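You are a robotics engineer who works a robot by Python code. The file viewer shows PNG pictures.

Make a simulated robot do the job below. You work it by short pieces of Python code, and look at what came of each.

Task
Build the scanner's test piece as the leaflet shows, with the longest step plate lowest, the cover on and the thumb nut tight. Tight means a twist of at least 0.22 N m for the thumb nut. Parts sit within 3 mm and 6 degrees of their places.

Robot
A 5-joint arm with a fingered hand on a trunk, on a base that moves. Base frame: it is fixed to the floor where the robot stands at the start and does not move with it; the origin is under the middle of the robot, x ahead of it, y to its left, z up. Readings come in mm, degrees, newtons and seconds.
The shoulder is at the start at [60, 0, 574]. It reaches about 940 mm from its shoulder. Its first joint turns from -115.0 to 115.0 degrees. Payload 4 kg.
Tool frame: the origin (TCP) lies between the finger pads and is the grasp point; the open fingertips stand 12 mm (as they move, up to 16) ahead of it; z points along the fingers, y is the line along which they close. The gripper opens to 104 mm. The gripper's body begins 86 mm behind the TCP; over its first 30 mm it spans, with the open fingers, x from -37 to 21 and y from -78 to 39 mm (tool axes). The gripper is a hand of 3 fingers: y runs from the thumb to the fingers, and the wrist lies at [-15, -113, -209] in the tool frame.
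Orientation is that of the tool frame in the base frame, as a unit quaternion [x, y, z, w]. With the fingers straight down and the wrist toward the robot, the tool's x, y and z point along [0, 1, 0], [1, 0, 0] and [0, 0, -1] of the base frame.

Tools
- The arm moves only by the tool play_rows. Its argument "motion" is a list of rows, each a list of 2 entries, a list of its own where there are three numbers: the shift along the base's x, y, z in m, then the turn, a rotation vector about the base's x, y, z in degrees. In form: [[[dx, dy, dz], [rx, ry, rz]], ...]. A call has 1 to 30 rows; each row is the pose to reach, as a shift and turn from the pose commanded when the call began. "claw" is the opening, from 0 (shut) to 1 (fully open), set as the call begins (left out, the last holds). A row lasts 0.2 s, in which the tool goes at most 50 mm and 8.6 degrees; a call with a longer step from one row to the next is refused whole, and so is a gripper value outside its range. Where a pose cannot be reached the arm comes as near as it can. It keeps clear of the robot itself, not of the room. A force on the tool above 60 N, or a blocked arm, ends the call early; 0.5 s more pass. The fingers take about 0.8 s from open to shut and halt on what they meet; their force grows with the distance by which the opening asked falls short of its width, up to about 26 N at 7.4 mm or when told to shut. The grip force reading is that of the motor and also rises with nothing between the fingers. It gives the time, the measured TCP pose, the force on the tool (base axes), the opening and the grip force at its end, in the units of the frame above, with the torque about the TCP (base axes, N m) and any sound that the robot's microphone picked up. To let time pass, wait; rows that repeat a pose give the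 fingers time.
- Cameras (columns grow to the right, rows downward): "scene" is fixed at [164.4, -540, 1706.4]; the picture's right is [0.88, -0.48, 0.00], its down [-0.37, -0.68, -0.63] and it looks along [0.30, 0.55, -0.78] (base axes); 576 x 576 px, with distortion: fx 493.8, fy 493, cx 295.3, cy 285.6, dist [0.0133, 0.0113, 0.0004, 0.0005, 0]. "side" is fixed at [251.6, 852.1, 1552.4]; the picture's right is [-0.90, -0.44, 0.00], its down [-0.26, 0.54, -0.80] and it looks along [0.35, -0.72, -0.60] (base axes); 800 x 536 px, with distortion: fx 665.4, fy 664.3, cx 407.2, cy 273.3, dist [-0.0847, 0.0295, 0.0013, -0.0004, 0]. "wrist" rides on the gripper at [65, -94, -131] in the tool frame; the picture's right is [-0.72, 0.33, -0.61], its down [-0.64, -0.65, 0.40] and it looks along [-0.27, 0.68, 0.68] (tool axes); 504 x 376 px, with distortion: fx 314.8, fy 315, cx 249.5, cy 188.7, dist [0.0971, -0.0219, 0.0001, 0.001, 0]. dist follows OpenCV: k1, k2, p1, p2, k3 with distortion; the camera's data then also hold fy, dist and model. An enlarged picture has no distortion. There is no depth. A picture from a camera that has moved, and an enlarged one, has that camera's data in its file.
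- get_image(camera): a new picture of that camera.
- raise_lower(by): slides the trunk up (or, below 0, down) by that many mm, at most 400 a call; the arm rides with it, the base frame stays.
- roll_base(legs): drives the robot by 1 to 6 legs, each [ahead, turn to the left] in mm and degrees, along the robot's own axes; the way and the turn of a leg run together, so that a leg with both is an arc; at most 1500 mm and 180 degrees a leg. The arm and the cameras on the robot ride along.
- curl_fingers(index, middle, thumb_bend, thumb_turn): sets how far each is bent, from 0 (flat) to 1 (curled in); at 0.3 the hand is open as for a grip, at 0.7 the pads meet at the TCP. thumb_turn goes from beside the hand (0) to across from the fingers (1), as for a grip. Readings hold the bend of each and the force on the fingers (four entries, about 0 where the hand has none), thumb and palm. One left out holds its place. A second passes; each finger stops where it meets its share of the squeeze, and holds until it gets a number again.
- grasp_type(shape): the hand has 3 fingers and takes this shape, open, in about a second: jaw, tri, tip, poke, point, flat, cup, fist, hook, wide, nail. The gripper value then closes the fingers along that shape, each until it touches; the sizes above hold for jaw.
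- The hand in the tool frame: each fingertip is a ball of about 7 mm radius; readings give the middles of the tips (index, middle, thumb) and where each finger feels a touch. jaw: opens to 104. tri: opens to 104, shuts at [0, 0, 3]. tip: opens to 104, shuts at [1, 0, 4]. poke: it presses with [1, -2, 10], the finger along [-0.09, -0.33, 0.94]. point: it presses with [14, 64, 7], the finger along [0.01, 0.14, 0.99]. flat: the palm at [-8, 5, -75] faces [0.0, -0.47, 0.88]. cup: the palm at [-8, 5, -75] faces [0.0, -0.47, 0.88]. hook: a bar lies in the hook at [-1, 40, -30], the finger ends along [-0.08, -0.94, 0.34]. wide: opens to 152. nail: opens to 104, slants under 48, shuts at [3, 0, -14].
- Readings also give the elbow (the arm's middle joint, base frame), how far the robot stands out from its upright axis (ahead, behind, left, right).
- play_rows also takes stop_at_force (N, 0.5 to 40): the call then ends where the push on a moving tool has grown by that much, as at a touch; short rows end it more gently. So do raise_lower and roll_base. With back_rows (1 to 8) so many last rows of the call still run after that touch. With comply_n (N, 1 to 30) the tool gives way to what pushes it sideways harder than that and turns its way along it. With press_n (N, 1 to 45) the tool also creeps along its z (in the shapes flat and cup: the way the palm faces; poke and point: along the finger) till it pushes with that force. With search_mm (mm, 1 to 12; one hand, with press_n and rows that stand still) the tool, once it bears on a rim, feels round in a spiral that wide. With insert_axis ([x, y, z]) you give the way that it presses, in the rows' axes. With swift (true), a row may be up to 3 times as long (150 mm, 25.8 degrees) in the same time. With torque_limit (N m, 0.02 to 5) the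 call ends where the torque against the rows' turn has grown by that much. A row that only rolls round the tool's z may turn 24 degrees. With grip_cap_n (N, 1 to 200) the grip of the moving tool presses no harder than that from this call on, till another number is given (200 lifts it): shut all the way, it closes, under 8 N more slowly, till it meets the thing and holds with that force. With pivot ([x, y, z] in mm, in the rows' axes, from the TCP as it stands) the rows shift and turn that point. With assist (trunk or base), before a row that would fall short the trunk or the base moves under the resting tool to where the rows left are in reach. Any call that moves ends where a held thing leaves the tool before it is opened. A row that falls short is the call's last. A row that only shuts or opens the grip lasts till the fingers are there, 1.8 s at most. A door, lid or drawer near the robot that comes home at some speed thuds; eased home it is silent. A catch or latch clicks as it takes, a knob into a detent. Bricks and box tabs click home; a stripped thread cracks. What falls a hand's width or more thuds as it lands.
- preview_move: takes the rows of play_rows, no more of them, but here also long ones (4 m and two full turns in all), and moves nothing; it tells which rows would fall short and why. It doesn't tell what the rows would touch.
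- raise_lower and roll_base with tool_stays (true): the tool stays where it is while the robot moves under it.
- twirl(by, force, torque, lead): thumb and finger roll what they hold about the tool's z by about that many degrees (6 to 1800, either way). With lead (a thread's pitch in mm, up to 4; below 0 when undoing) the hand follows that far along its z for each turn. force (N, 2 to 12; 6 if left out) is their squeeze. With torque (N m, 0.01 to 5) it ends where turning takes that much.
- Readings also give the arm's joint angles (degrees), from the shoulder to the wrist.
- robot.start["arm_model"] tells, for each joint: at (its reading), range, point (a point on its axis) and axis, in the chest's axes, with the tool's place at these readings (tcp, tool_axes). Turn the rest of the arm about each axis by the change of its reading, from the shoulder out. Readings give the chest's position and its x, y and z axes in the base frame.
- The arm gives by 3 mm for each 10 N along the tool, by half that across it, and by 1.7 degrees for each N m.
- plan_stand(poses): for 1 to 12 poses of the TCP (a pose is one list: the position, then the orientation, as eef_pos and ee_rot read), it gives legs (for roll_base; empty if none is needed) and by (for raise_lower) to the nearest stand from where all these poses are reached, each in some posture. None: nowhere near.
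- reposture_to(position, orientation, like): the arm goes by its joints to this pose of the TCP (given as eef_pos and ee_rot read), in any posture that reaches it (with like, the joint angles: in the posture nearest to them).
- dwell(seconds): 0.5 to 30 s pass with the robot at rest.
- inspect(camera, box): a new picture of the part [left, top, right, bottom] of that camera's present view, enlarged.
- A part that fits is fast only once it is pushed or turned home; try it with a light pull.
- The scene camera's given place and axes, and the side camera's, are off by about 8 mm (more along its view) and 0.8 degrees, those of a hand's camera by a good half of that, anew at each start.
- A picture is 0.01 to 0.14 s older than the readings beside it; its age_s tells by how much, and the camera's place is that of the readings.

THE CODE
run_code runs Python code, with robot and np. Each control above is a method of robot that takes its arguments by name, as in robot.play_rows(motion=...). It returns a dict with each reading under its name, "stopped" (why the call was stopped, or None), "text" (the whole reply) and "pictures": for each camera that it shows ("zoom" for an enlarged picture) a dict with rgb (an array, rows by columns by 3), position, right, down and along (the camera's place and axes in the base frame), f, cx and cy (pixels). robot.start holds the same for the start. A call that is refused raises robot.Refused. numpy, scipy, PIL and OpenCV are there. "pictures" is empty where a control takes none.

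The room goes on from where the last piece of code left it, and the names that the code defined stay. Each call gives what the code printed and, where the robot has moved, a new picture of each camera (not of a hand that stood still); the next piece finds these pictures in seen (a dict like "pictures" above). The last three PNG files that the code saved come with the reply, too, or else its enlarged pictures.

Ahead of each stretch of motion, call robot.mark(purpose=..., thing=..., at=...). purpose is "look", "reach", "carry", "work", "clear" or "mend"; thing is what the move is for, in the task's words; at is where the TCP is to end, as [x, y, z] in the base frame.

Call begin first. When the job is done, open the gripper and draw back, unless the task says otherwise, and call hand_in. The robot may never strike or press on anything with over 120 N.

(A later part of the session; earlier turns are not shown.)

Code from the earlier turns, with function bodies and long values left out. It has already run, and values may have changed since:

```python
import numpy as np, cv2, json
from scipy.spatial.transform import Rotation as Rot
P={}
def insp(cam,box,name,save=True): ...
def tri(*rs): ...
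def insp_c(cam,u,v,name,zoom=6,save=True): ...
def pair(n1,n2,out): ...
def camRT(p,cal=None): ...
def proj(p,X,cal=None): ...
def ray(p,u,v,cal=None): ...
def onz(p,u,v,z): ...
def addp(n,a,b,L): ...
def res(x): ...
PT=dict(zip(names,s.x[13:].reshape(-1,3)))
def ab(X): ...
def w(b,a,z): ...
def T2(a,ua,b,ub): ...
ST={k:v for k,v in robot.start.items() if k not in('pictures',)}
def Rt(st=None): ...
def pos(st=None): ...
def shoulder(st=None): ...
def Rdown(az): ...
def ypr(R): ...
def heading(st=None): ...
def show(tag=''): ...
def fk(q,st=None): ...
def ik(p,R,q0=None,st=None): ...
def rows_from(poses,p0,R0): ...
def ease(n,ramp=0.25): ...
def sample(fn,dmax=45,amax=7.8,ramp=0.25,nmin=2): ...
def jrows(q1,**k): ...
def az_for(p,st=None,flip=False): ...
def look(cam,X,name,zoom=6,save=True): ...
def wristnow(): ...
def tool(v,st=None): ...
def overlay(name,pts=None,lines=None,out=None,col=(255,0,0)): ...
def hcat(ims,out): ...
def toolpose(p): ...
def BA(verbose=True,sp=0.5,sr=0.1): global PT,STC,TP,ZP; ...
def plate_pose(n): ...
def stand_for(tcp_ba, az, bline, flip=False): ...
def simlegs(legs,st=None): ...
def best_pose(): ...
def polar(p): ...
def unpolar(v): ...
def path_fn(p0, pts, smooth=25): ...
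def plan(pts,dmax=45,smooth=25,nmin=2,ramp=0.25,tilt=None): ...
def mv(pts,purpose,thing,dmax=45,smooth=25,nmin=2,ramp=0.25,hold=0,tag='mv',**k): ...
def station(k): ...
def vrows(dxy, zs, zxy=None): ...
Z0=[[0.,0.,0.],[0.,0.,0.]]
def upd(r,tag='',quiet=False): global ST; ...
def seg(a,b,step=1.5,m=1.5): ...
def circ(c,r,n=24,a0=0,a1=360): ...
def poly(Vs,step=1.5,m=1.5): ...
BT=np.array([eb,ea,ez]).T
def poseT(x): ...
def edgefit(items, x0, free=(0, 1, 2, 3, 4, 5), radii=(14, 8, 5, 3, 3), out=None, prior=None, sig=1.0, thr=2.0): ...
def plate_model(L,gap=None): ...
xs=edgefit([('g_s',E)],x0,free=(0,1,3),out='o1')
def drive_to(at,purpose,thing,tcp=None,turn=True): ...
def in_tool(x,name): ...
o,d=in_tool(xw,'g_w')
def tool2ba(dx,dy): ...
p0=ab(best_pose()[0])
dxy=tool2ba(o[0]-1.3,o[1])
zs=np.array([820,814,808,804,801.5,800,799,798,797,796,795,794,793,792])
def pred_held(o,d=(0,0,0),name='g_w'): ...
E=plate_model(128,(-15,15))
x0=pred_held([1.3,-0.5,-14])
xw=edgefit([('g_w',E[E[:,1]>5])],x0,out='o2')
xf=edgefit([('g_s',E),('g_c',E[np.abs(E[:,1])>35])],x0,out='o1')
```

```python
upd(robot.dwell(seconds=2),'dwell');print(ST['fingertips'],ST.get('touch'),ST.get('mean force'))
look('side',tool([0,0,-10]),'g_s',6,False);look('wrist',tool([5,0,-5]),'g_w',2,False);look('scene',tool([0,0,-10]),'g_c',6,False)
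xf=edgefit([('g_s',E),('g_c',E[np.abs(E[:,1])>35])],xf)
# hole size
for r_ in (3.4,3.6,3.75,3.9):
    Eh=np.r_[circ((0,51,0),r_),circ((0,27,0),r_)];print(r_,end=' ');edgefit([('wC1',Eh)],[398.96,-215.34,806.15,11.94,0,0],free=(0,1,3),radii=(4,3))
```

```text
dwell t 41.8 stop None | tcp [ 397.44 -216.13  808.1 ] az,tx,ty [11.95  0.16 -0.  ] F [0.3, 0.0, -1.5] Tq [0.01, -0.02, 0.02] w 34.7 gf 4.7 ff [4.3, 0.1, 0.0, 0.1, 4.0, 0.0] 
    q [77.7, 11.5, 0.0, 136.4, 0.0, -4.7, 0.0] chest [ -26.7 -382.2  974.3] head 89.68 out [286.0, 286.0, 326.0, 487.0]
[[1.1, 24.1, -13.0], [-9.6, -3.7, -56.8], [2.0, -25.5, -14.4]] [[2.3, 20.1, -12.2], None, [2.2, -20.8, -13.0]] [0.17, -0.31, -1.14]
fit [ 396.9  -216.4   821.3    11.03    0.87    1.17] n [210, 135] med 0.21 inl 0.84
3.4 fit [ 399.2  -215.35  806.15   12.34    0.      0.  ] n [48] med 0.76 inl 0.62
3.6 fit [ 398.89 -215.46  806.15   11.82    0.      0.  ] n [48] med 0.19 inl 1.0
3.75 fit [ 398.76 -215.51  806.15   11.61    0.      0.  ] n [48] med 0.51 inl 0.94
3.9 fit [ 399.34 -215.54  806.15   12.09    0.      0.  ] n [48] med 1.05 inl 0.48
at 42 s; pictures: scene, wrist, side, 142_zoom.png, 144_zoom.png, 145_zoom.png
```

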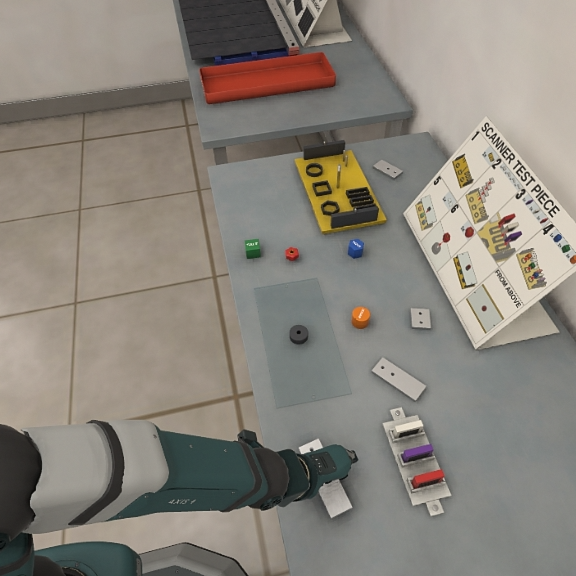

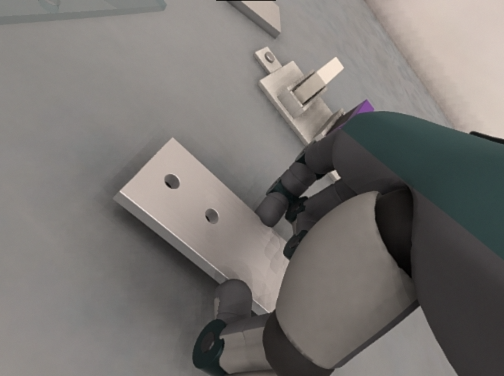

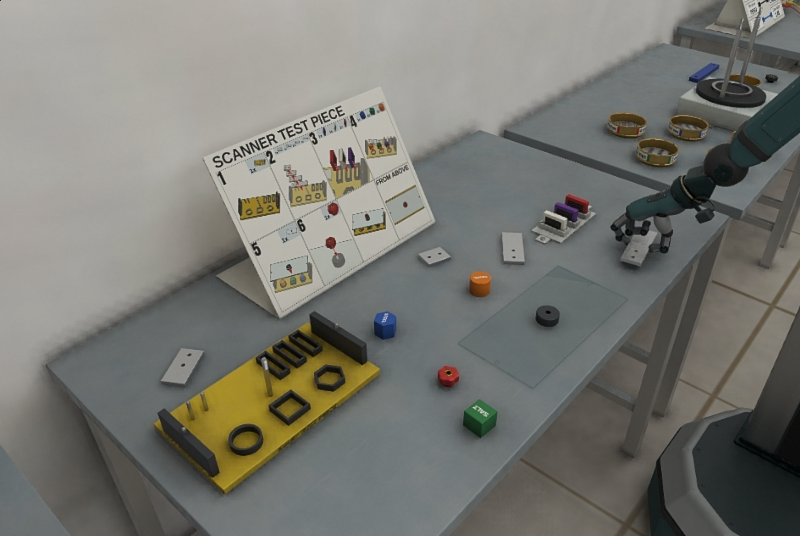

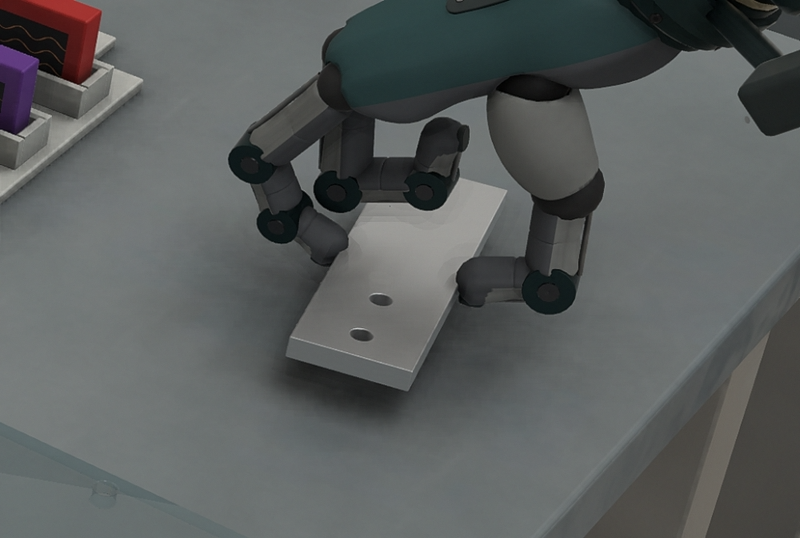

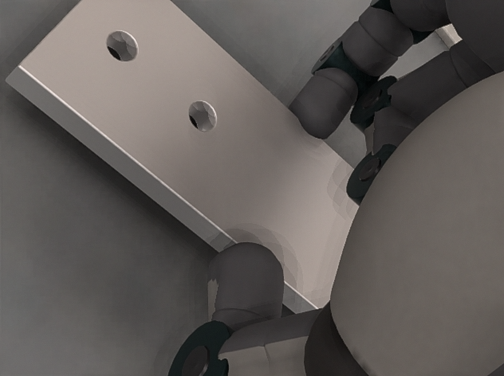

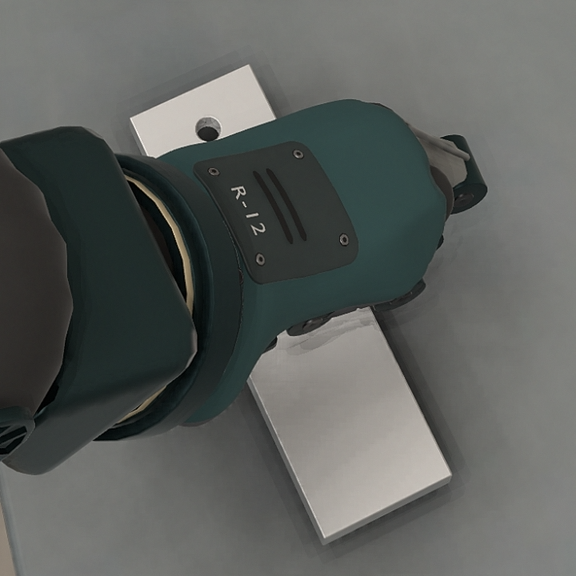

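```python
def plate_model(L,gap=None):
    E=np.r_[poly([(-20,-L/2,0),(20,-L/2,0),(20,L/2,0),(-20,L/2,0)]),circ((0,L/2-13,0),3.6),circ((0,L/2-37,0),3.6)]
    if gap: E=E[~((np.abs(E[:,0])>19)&(E[:,1]>gap[0])&(E[:,1]<gap[1]))]
    return E
def at_radius(r,az,z):
    s=ab(shoulder());t=np.radians(az);return (s[0]+r*np.cos(t)-15.06*np.sin(t),s[1]+r*np.sin(t)+15.06*np.cos(t),z)
bl=ab(shoulder())[0]+2
tgt=np.array([686.3,569.0]);at,r=stand_for(tgt,0.8,bl);print(at,r)
p0=ab(pos())
mv([(p0[0]+5,p0[1],880),at_radius(r,0.8,893)],'carry','longest step plate',dmax=35,smooth=35);print(ST['fingertips'],ST.get('touch'))
if ST['stopped'] is None and ST['width']>33:
    drive_to(at,'carry','longest step plate',tcp=(tgt[0],tgt[1],893));print(ST['fingertips'],ST.get('touch'))
def views(X,zs=6,zc=6,zw=2,Xw=None):
    look('side',X,'g_s',zs,False);look('scene',X,'g_c',zc,False);look('wrist',X if Xw is None else Xw,'g_w',zw,False)
views(tool([10,0,10]),Xw=tool([30,0,15]));pair('g_s','g_c','o1');hcat([P['g_w']['rgb']],'o2')
```

```text
484.01513035552284 710.9446656455832
mv t 45.3 stop None | tcp [ 684.97 -299.    893.  ] az,tx,ty [0.81 0.25 0.05] F [-0.1, 0.0, -1.5] Tq [0.01, -0.03, -0.01] w 33.5 gf 4.7 ff [5.1, 0.0, 0.0, 0.0, 5.2, 0.0] 
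    q [88.9, 42.1, 0.0, 69.8, 0.0, 31.3, 0.0] chest [ -26.48 -382.24  974.3 ] head 89.68 out [286.0, 286.0, 326.0, 775.0]
[[2.2, 23.8, -13.7], [-9.6, -3.7, -56.8], [1.6, -26.0, -14.3]] [[0.3, 19.4, -9.6], None, [-2.4, -20.9, -7.1]]
drive t 49.7 stop None | tcp [686.7  570.29 892.2 ] az,tx,ty [ 0.9   0.16 -0.02] F [-0.5, 0.2, -2.0] Tq [0.03, 0.03, 0.02] w 33.8 gf 4.9 ff [4.7, 0.0, 0.0, 0.1, 4.9, 0.1] 
    q [89.0, 42.1, 0.0, 69.9, 0.0, 31.2, -0.1] chest [-23.06 483.46 973.5 ] head 89.87 out [286.0, 286.0, 326.0, 776.0]
[[2.8, 24.1, -15.1], [-9.6, -3.7, -56.8], [1.6, -25.9, -14.1]] [[-1.2, 19.5, -9.0], None, [-1.5, -21.1, -6.5]]
at 50 s; pictures: scene, wrist, side, o1.png, o2.png
```

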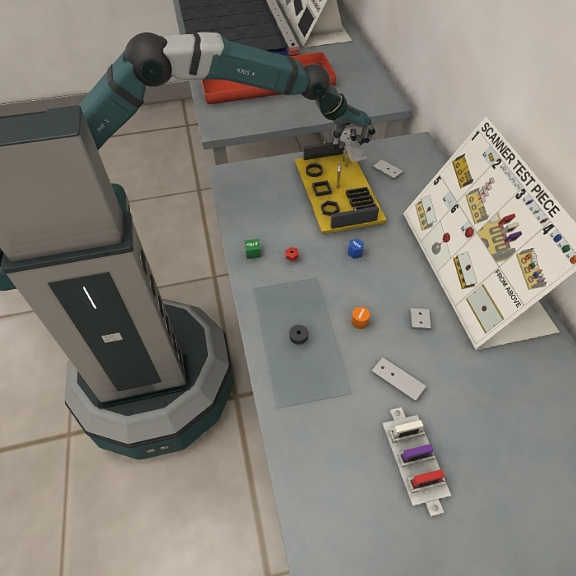

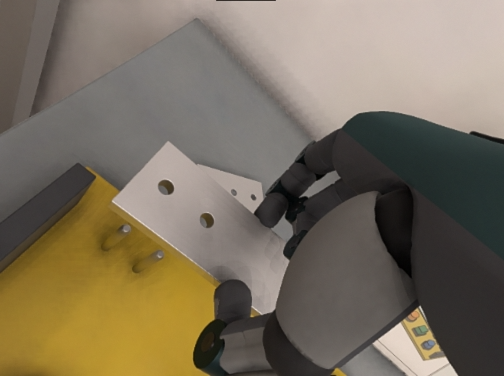

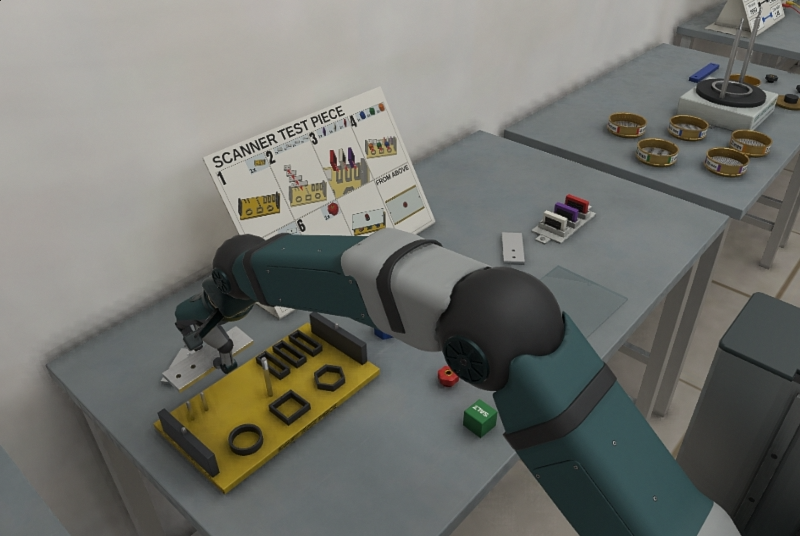

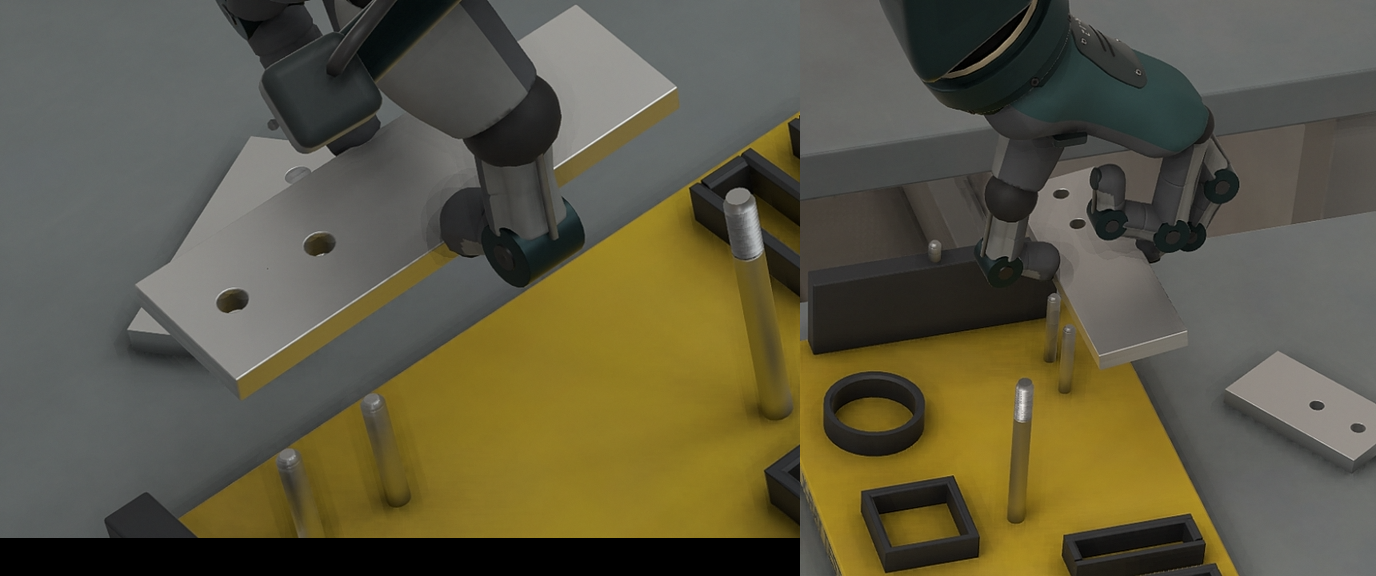

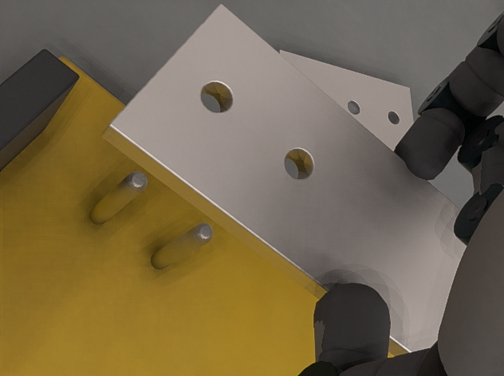

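```python
E=plate_model(128,(-22,22))
for k,(a,b) in {'h0':((232,300),(260,194)),'h1':((319,243),(277,224)),'c':((678,87),(299,358))}.items(): print(k,T2('g_s',a,'g_c',b))
x0=pred_held([1.5,-0.5,-11]);print(x0)
Es=E[~((E[:,0]>19)&(E[:,1]<25)&(E[:,1]>-45))];Ec=E[(E[:,1]<-22)|(E[:,1]>50)|(np.abs(E[:,0])<5)]
xf=edgefit([('g_s',Es),('g_c',Ec)],x0,radii=(20,12,8,5,3,3),out='o1')
def holes(x,L):
    t,R=poseT(x);return np.array([ab(t+R@np.array([0,L/2-k,-6.])) for k in(13,37)])
print(holes(xf,128),ab(PT['pin1']),ab(PT['pin2']))
xw=edgefit([('g_w',E[E[:,1]>10])],xf,radii=(20,12,8,5,3,3),out='o2');print(holes(xw,128),in_tool(xw,'g_w'))
print([ab(onz(P['g_w'],*u,PT['pin1'][2])) for u in[(139,180),(206,232)]])
```

```text
h0 (array([686.2, 623.4, 903.3]), np.float64(0.18))
h1 (array([686.7, 599.2, 903.6]), np.float64(0.17))
c (array([668.3, 507.5, 901.6]), np.float64(0.18))
[686.53 571.77 903.49   1.01   0.08   0.12]
fit [686.72 572.4  904.13   0.67  -0.93  -7.38] n [184, 149] med 0.22 inl 0.95
[[686.95 623.3  897.35]
 [687.21 599.31 897.74]] [686.06 621.27 849.73] [685.96 596.99 849.34]
fit [685.78 572.01 901.88   0.63  -0.9   -7.33] n [126] med 0.14 inl 0.95
[[686.04 622.92 895.14]
 [686.28 598.92 895.51]] (array([ 1.75, -1.24, -9.39]), array([-1.  , -7.45, -0.37]))
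[array([683.94, 621.13, 849.73]), array([683.79, 597.4 , 849.73])]
at 50 s; pictures: o1.png, o2.png
```

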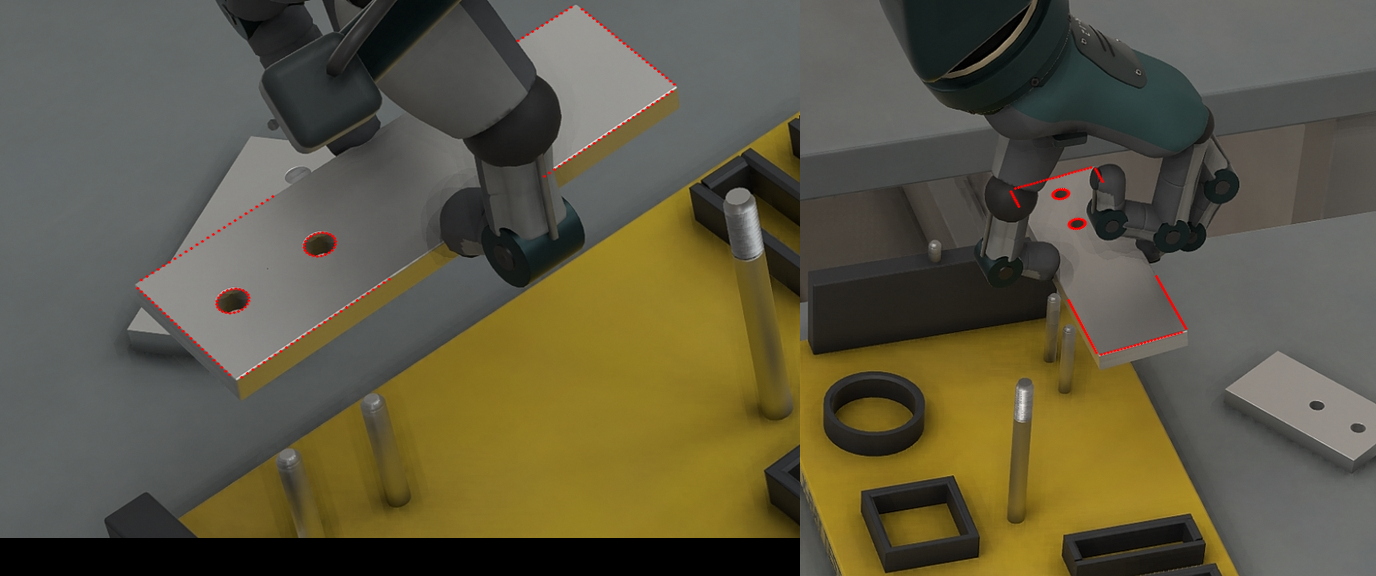

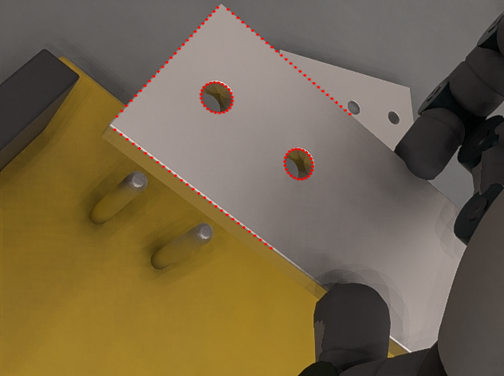

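```python
def fine_rows(steps,pivot=None):
    # steps: list of (db,da,dz,pitch): shift of the pivot and pitch about the arm's pitch axis
    p0,R0=best_pose();pv=p0 if pivot is None else np.array(pivot,float);out=[];s=shoulder()
    wr0=p0+R0@np.array([-15.06,-113.5,-209.2]);az0=np.arctan2(*(wr0-s)[1::-1]);axis=np.array([-np.sin(az0),np.cos(az0),0])
    for db,da,dz,pt in steps:
        Qp=Rot.from_rotvec(axis*np.radians(pt)).as_matrix();Q=Qp
        for _ in range(6):
            p=pv+w(db,da,dz)+Q@(p0-pv);wr=p+Q@R0@np.array([-15.06,-113.5,-209.2])
            Q=Rot.from_rotvec([0,0,np.arctan2(*(wr-s)[1::-1])-az0]).as_matrix()@Qp
        out.append((p,Q@R0))
    return rows_from(out,p0,R0)
PINS=np.array([ab(PT['pin1']),ab(PT['pin2'])])
H=holes(xf,128);d=(PINS-H).mean(0);print(d)
# pivot expressed against the robot's own reading of the tool
pv=best_pose()[0]+(w(*H.mean(0))-w(686.7,570.6,893.3))
fr=[0.06,0.22,0.45,0.7,0.9,1.0]
steps=[(d[0]*f,d[1]*f,(d[2]+3.5)*f,7.4*min(1,f*1.2)) for f in fr]
rows=fine_rows(steps,pv);print(np.array(rows[-1]))
robot.mark(purpose='carry',thing='longest step plate',at=[float(v) for v in pos()+np.array(rows[-1][0])*1000])
upd(robot.play_rows(motion=rows),'over');print(ST['fingertips'],ST.get('touch'))
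views(tool([10,0,0]),Xw=tool([30,0,5]))
x0=np.r_[xf[:3]+[d[0]-0.8,d[1],d[2]+3.5],xf[3:5],0]
xf=edgefit([('g_s',Es),('g_c',Ec)],x0,radii=(14,8,5,3,3),out='o1');print(holes(xf,128)-PINS)
xw=edgefit([('g_w',E[E[:,1]>10])],xf,radii=(20,12,8,5,3,3),out='o2');print(in_tool(xw,'g_w'))
```

```text
[ -1.07  -2.18 -48.01]
[[-0.   -0.   -0.04]
 [ 1.81  7.17 -0.17]]
over t 51.4 stop None | tcp [686.73 568.64 850.3 ] az,tx,ty [ 0.86  7.6  -0.05] F [-1.0, -0.4, -0.8] Tq [0.01, -0.01, 0.0] w 33.8 gf 5.2 ff [4.7, 0.0, 0.0, 0.1, 4.6, 0.1] 
    q [89.1, 49.3, 0.0, 62.0, 0.0, 39.2, -0.2] chest [-22.54 484.22 974.5 ] head 89.87 out [286.0, 286.0, 326.0, 779.0]
[[2.8, 24.1, -15.1], [-9.6, -3.7, -56.8], [1.6, -25.9, -14.1]] [[-0.7, 19.2, -9.9], None, [-2.6, -21.0, -6.7]]
fit [687.52 569.55 860.74   0.71  -1.2    0.  ] n [189, 152] med 0.21 inl 0.91
[[ 0.83 -0.86  3.94]
 [ 1.22 -0.57  4.83]]
fit [687.79 568.38 860.11   0.76  -1.07   0.33] n [128] med 0.11 inl 1.0
(array([ 1.81, -1.45, -9.62]), array([-1.01, -7.22, -0.31]))
at 51 s; pictures: scene, wrist, side, o1.png, o2.png
```

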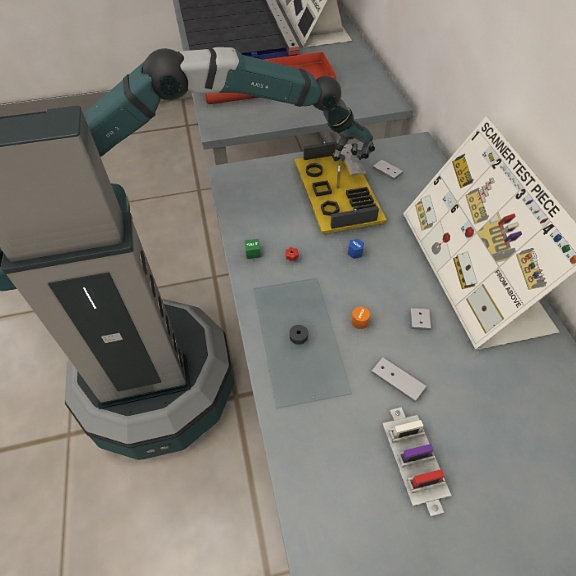

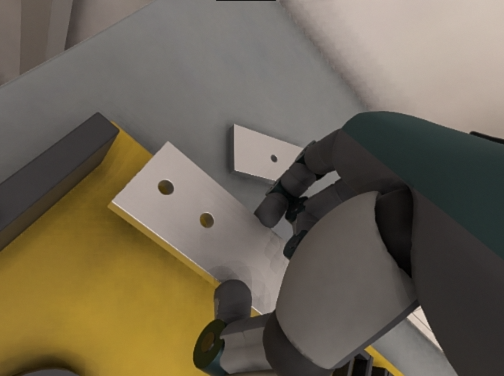

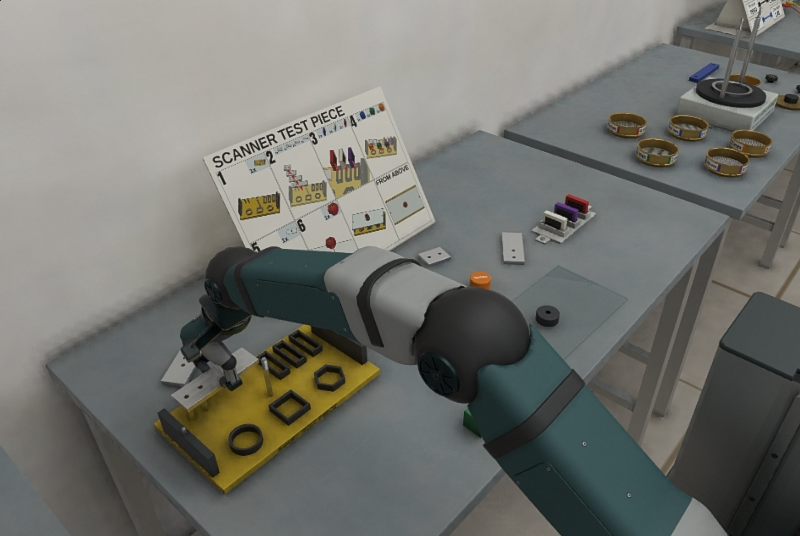

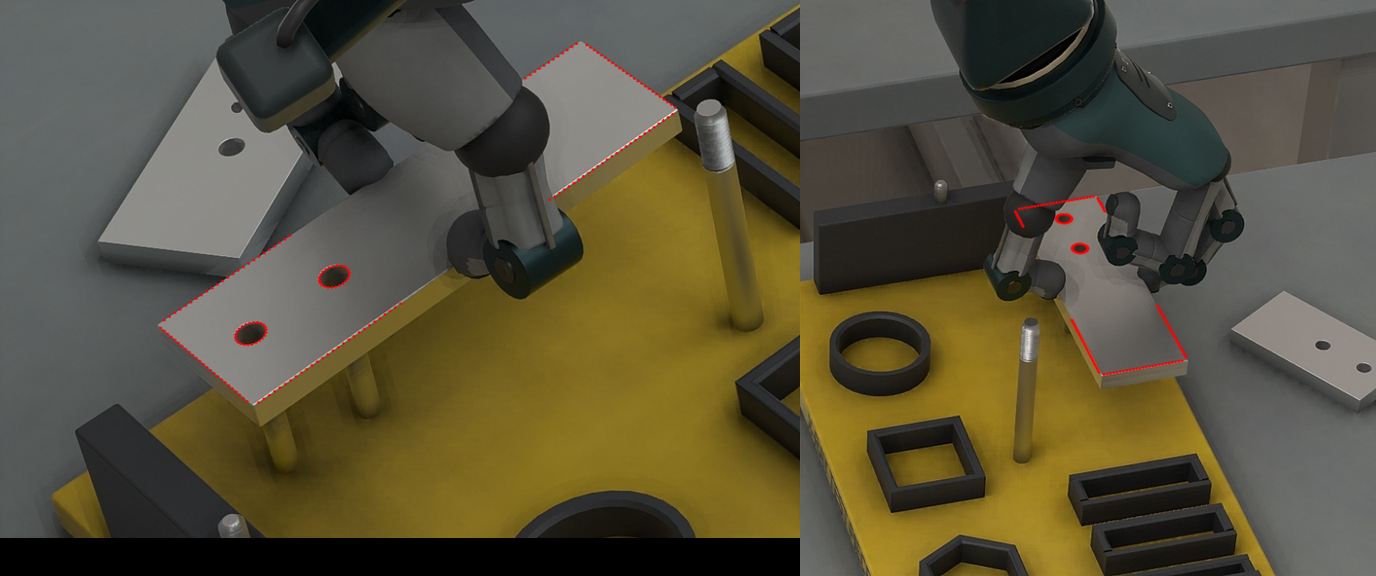

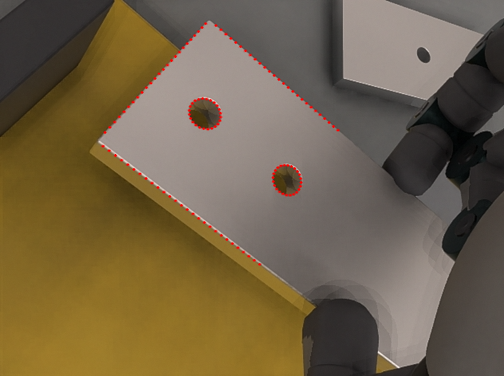

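```python
d=(PINS-holes(xf,128)).mean(0);print(d)
steps=[(d[0],d[1],-0.5,0),(d[0],d[1],-2,0)]+[(d[0],d[1],-z,0) for z in(3.5,5,6.5,8,10,12)]
rows=fine_rows(steps)
robot.mark(purpose='carry',thing='longest step plate',at=[float(v) for v in pos()+np.array(rows[-1][0])*1000])
upd(robot.play_rows(motion=rows,stop_at_force=2.5),'on');print(ST['fingertips'],ST.get('touch'))
views(tool([10,0,0]),Xw=tool([30,0,5]))
x0=xf+[d[0],d[1],-12,0,0,0]
xf=edgefit([('g_s',Es),('g_c',Ec)],x0,radii=(14,8,5,3,3),out='o1');print(holes(xf,128)-PINS)
hcat([P['g_w']['rgb']],'o2')
```

```text
[-1.02  0.71 -4.39]
on t 54.2 stop None | tcp [685.55 568.42 836.3 ] az,tx,ty [ 0.86  7.6  -0.05] F [0.9, -0.2, -0.5] Tq [-0.02, -0.02, -0.04] w 33.5 gf 5.0 ff [5.2, 0.0, 0.0, 0.1, 4.7, 0.1] 
    q [89.1, 49.4, 0.0, 63.9, 0.0, 37.2, -0.1] chest [-22.54 484.22 974.5 ] head 89.87 out [286.0, 286.0, 326.0, 776.0]
[[1.5, 24.4, -12.4], [-9.6, -3.7, -56.8], [1.9, -26.0, -15.6]] [[1.3, 19.6, -12.9], None, [-1.7, -19.9, -7.3]]
fit [685.82 570.28 847.66   0.14   0.35   2.23] n [189, 149] med 0.26 inl 0.86
[[-0.6   0.05 -7.75]
 [-0.44  0.33 -7.51]]
at 54 s; pictures: scene, wrist, side, o1.png, o2.png
```

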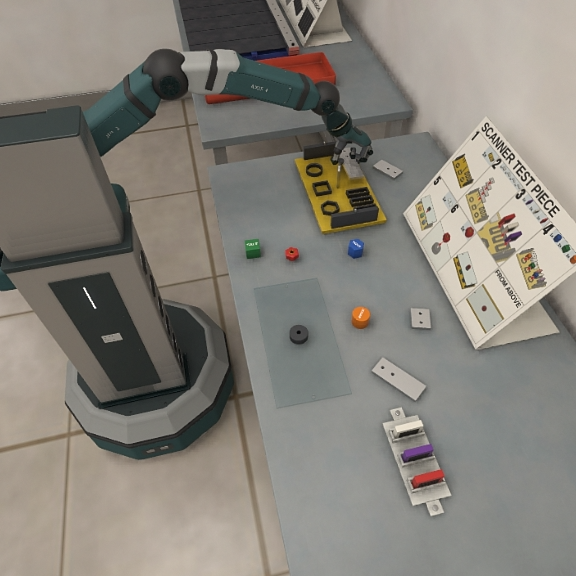

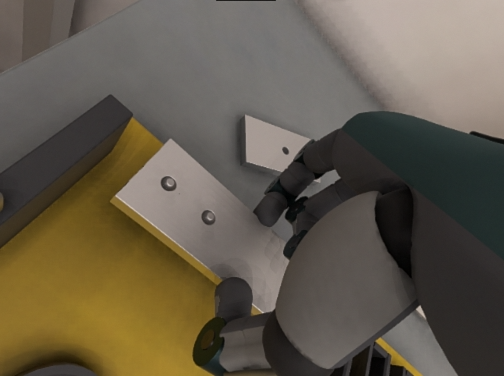

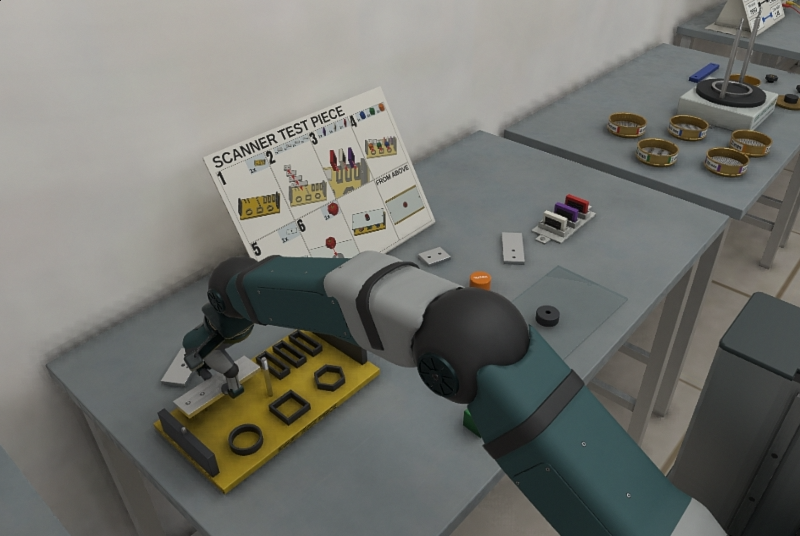

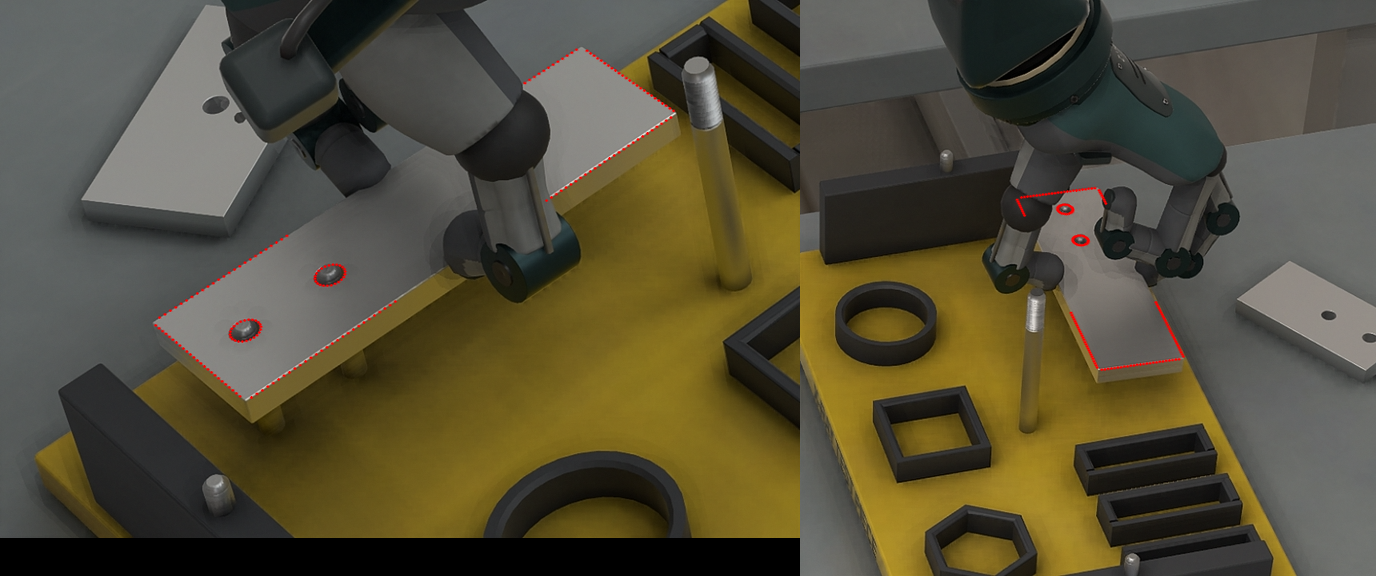

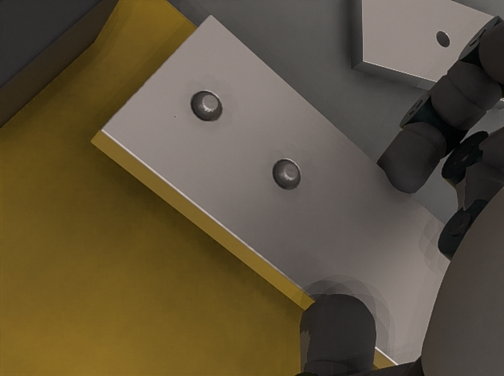

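```python
steps=[(0.2,0,-z,0) for z in(3,7,11,15,19,23,25.5,27,28,29,30,31)]
rows=fine_rows(steps)
robot.mark(purpose='carry',thing='longest step plate',at=[float(v) for v in pos()+[0,0,-29]])
upd(robot.play_rows(motion=rows,stop_at_force=3),'seat');print(ST['fingertips'],ST.get('touch'))
views(tool([10,0,0]),Xw=tool([30,0,5]))
x0=xf.copy();x0[2]=pos()[2]+11.5
xf=edgefit([('g_s',Es),('g_c',Ec)],x0,radii=(14,8,5,3,3),out='o1');print(holes(xf,128)-PINS)
```

```text
seat t 57.0 stop stopped in row 11: the force on the tool changed by as much as was asked; the commanded pose now lies on the row's line, as far along as the tool got | tcp [684.86 569.07 811.  ] az,tx,ty [ 0.85  7.51 -0.12] F [-0.6, -0.7, 0.5] Tq [-0.05, -0.04, 0.02] w 34.3 gf 5.2 ff [6.9, 0.0, 0.0, 0.1, 6.4, 0.0] 
    q [89.0, 51.4, 0.0, 64.8, 0.0, 34.3, -0.2] chest [-22.73 484.17 974.4 ] head 89.87 out [286.0, 286.0, 326.0, 777.0]
[[1.3, 24.2, -13.8], [-9.6, -3.7, -56.8], [1.9, -26.0, -15.6]] [[-0.3, 19.7, -10.0], None, [-1.0, -21.6, -6.9]]
fit [685.91 570.34 821.71   0.22   0.07   0.14] n [175, 147] med 0.2 inl 0.91
[[ -0.36   0.08 -33.96]
 [ -0.17   0.36 -33.6 ]]
at 57 s; pictures: scene, wrist, side, o1.png
```

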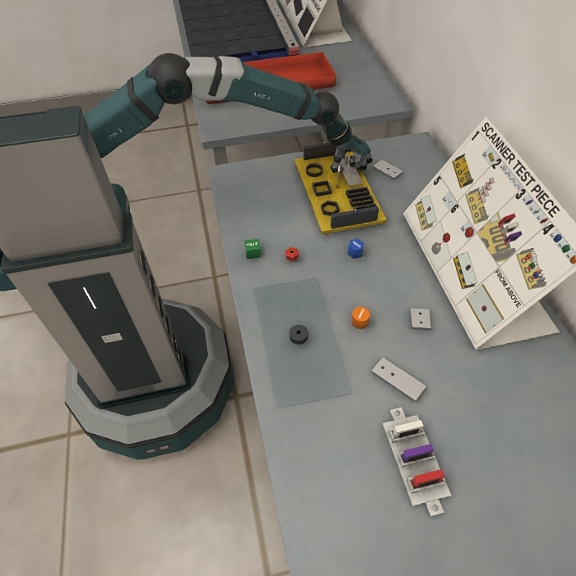

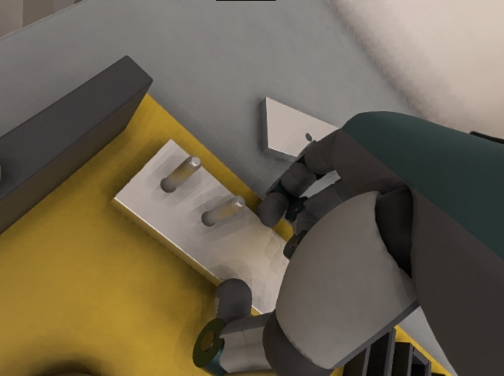

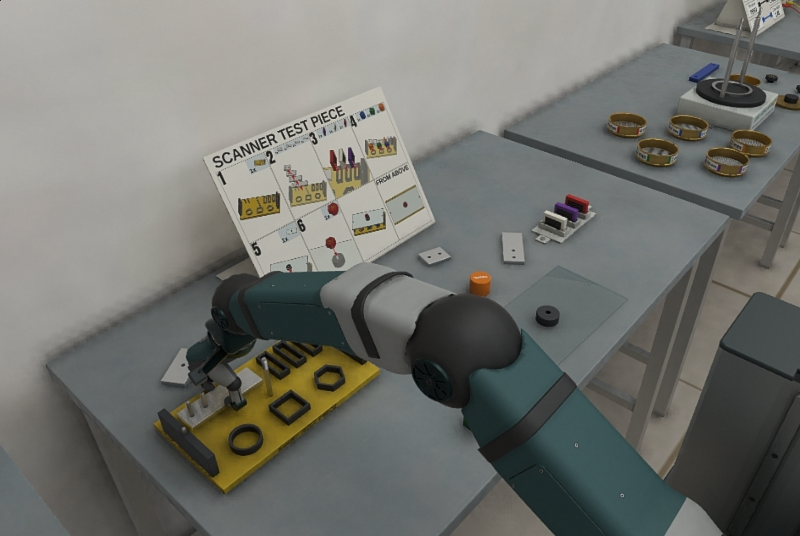

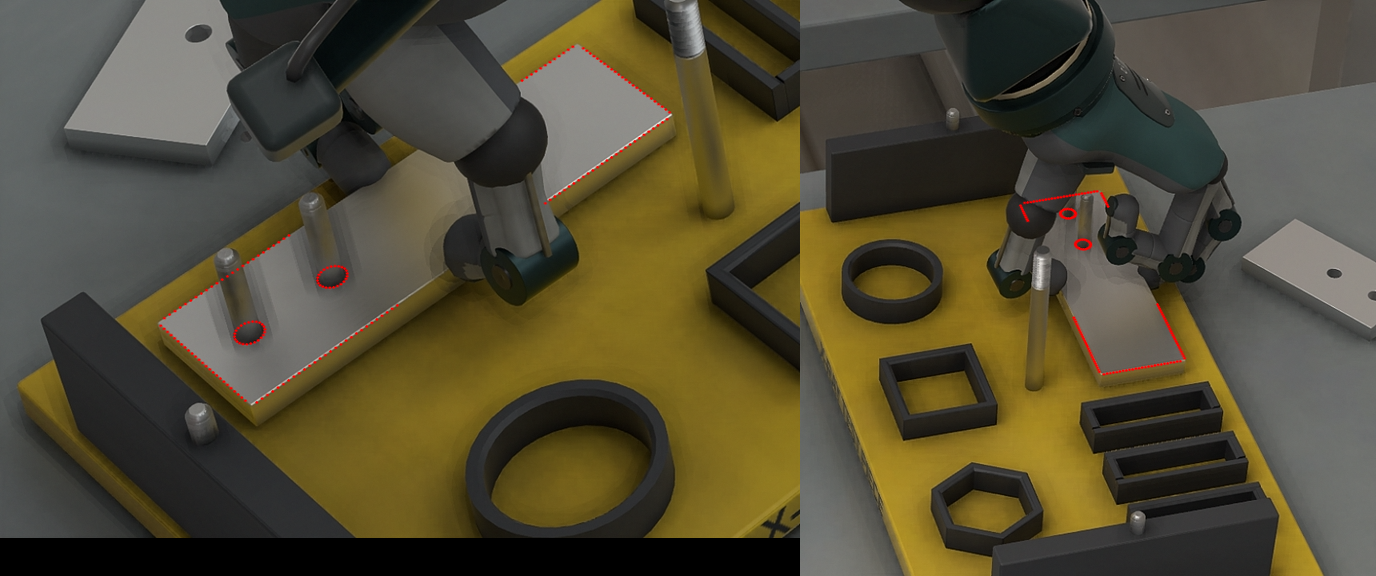

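```python
TH_P=8.0
def holes(x,L):
    t,R=poseT(x);return np.array([ab(t+R@np.array([0,L/2-k,-TH_P])) for k in(13,37)])
def release_up(thing,claw,ztop,unpitch=0.0,first=(0.5,1.0,1.5)):
    p0=ab(best_pose()[0]);dz=ztop-p0[2]
    up=[z for z in first]+[first[-1]+(dz-first[-1])*f for f in ease(max(3,int(dz/16)),0.35)]
    steps=[(0,0,z,-unpitch*np.clip((z-10)/(dz-10),0,1)) for z in up]
    robot.mark(purpose='clear',thing=thing,at=[float(v) for v in w(p0[0],p0[1],ztop)])
    return upd(robot.play_rows(motion=fine_rows(steps),claw=claw),'clear')
release_up('longest step plate',0.46,893,unpitch=ypr(Rt())[1])
c2,az2,*_=plate_pose('p96');print(c2,az2)
at,r=stand_for(c2,az2,ab(shoulder())[0]);print(at,r)
views(w(686,580,825));E=plate_model(128)
xf=edgefit([('g_s',E),('g_c',E)],xf,radii=(8,5,3,3),out='o1');print(holes(xf,128)-PINS)
```

```text
clear t 59.6 stop None | tcp [684.1  568.04 893.5 ] az,tx,ty [ 0.9  -0.09 -0.07] F [0.2, 0.4, 0.3] Tq [0.0, -0.01, 0.02] w 48.8 gf 0.0 ff [0.0, 0.1, 0.1, 0.0, 0.1, 0.1] 
    q [89.1, 41.4, 0.0, 71.1, 0.0, 30.6, -0.1] chest [-22.73 484.17 974.4 ] head 89.87 out [286.0, 286.0, 326.0, 776.0]
[592.9  -63.34 807.24] 36.61062722124932
-599.3851047470642 777.9621167414243
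fit [685.4  570.18 821.74   0.16   0.12  -0.07] n [247, 253] med 0.18 inl 0.95
[[ -0.79  -0.08 -35.88]
 [ -0.63   0.21 -35.54]]
at 60 s; pictures: scene, wrist, side, o1.png
```

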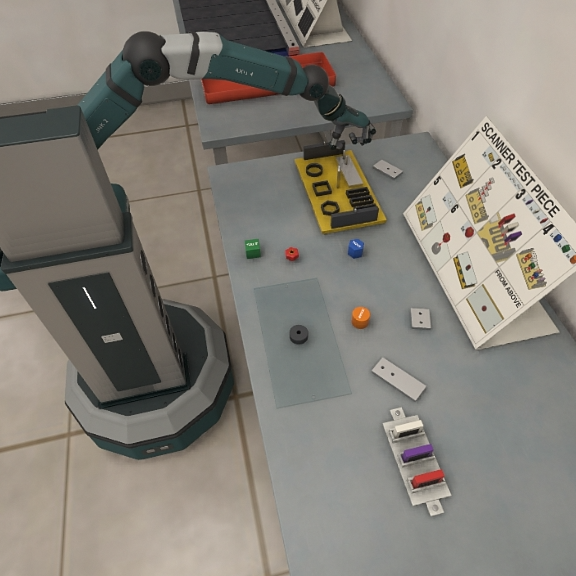

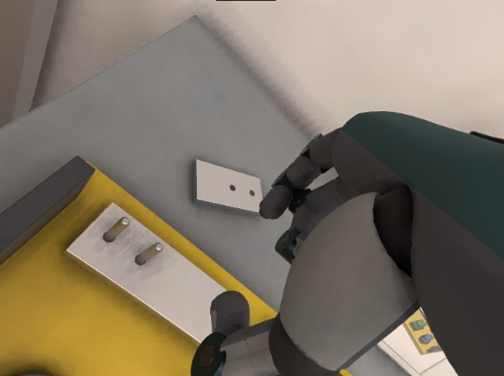

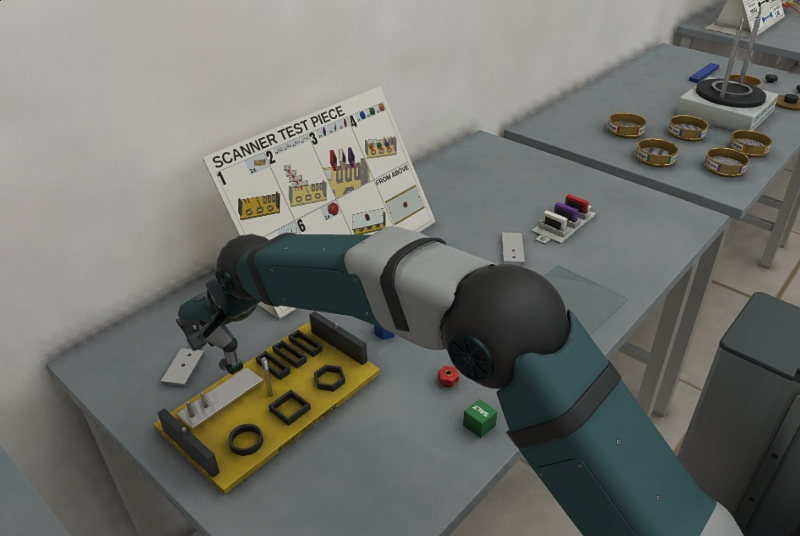

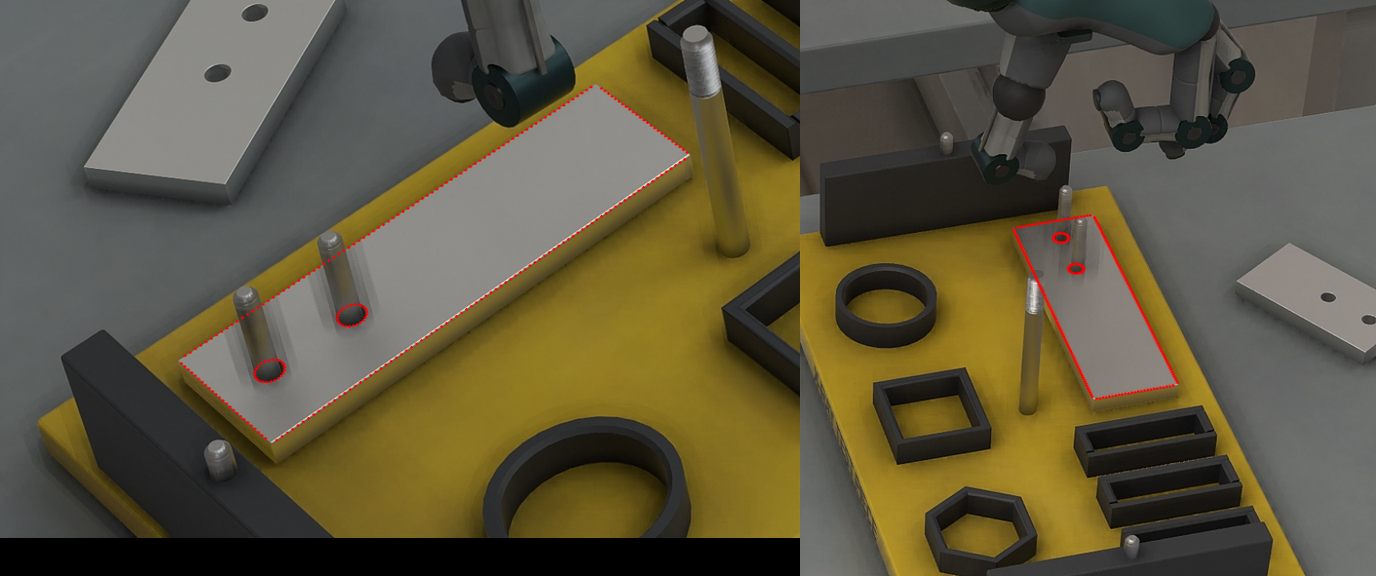

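```python
def tcp_for(c,az,ox=1.3,oy=0.0):
    t=np.radians(az);return np.array([c[0]+ox*np.sin(t)-oy*np.cos(t),c[1]-ox*np.cos(t)-oy*np.sin(t)])
g=tcp_for(c2,az2);at,r=stand_for(g,az2,ab(shoulder())[0]-1.5)
drive_to(at,'reach','second step plate',tcp=(g[0],g[1],796))
mv([(g[0]+25,g[1]-35,885),(g[0],g[1],822)],'reach','second step plate',dmax=42,smooth=25)
views(w(c2[0],c2[1],807),Xw=tool([15,0,12]))
E=plate_model(102);xw=edgefit([('g_w',E[E[:,1]>0])],np.r_[c2,az2,0,0],free=(0,1,2,3),radii=(20,12,6,3,3),out='o2');o,d=in_tool(xw,'g_w');print(o,d)
pair('g_s','g_c','o1')
```

```text
drive t 65.1 stop None | tcp [ 680.1 -542.7  893. ] az,tx,ty [ 0.33  0.16 -0.02] F [-0.7, 0.5, -0.5] Tq [0.03, 0.01, 0.02] w 48.8 gf 0.2 ff [0.1, 0.0, 0.0, 0.0, 0.0, 0.1] 
    q [89.1, 41.4, 0.0, 71.0, 0.0, 30.7, -0.1] chest [ -28.97 -623.23  974.6 ] head 89.47 out [286.0, 286.0, 326.0, 777.0]
mv t 69.8 stop None | tcp [593.24 -63.43 822.4 ] az,tx,ty [37.62  0.22  0.13] F [0.3, -0.5, -1.0] Tq [0.01, -0.01, -0.01] w 48.8 gf 0.1 ff [0.0, 0.0, 0.1, 0.1, 0.0, 0.0] 
    q [51.9, 68.1, 0.0, 33.4, 0.0, 41.8, 0.1] chest [ -28.71 -621.51  974.8 ] head 89.48 out [614.0, 286.0, 326.0, 675.0]
fit [592.94 -61.69 808.18  36.76   0.     0.  ] n [134] med 0.09 inl 0.97
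[ 1.9   0.55 15.1 ] [-0.18 -0.36 -0.84]
at 70 s; pictures: scene, wrist, side, o2.png, o1.png
```

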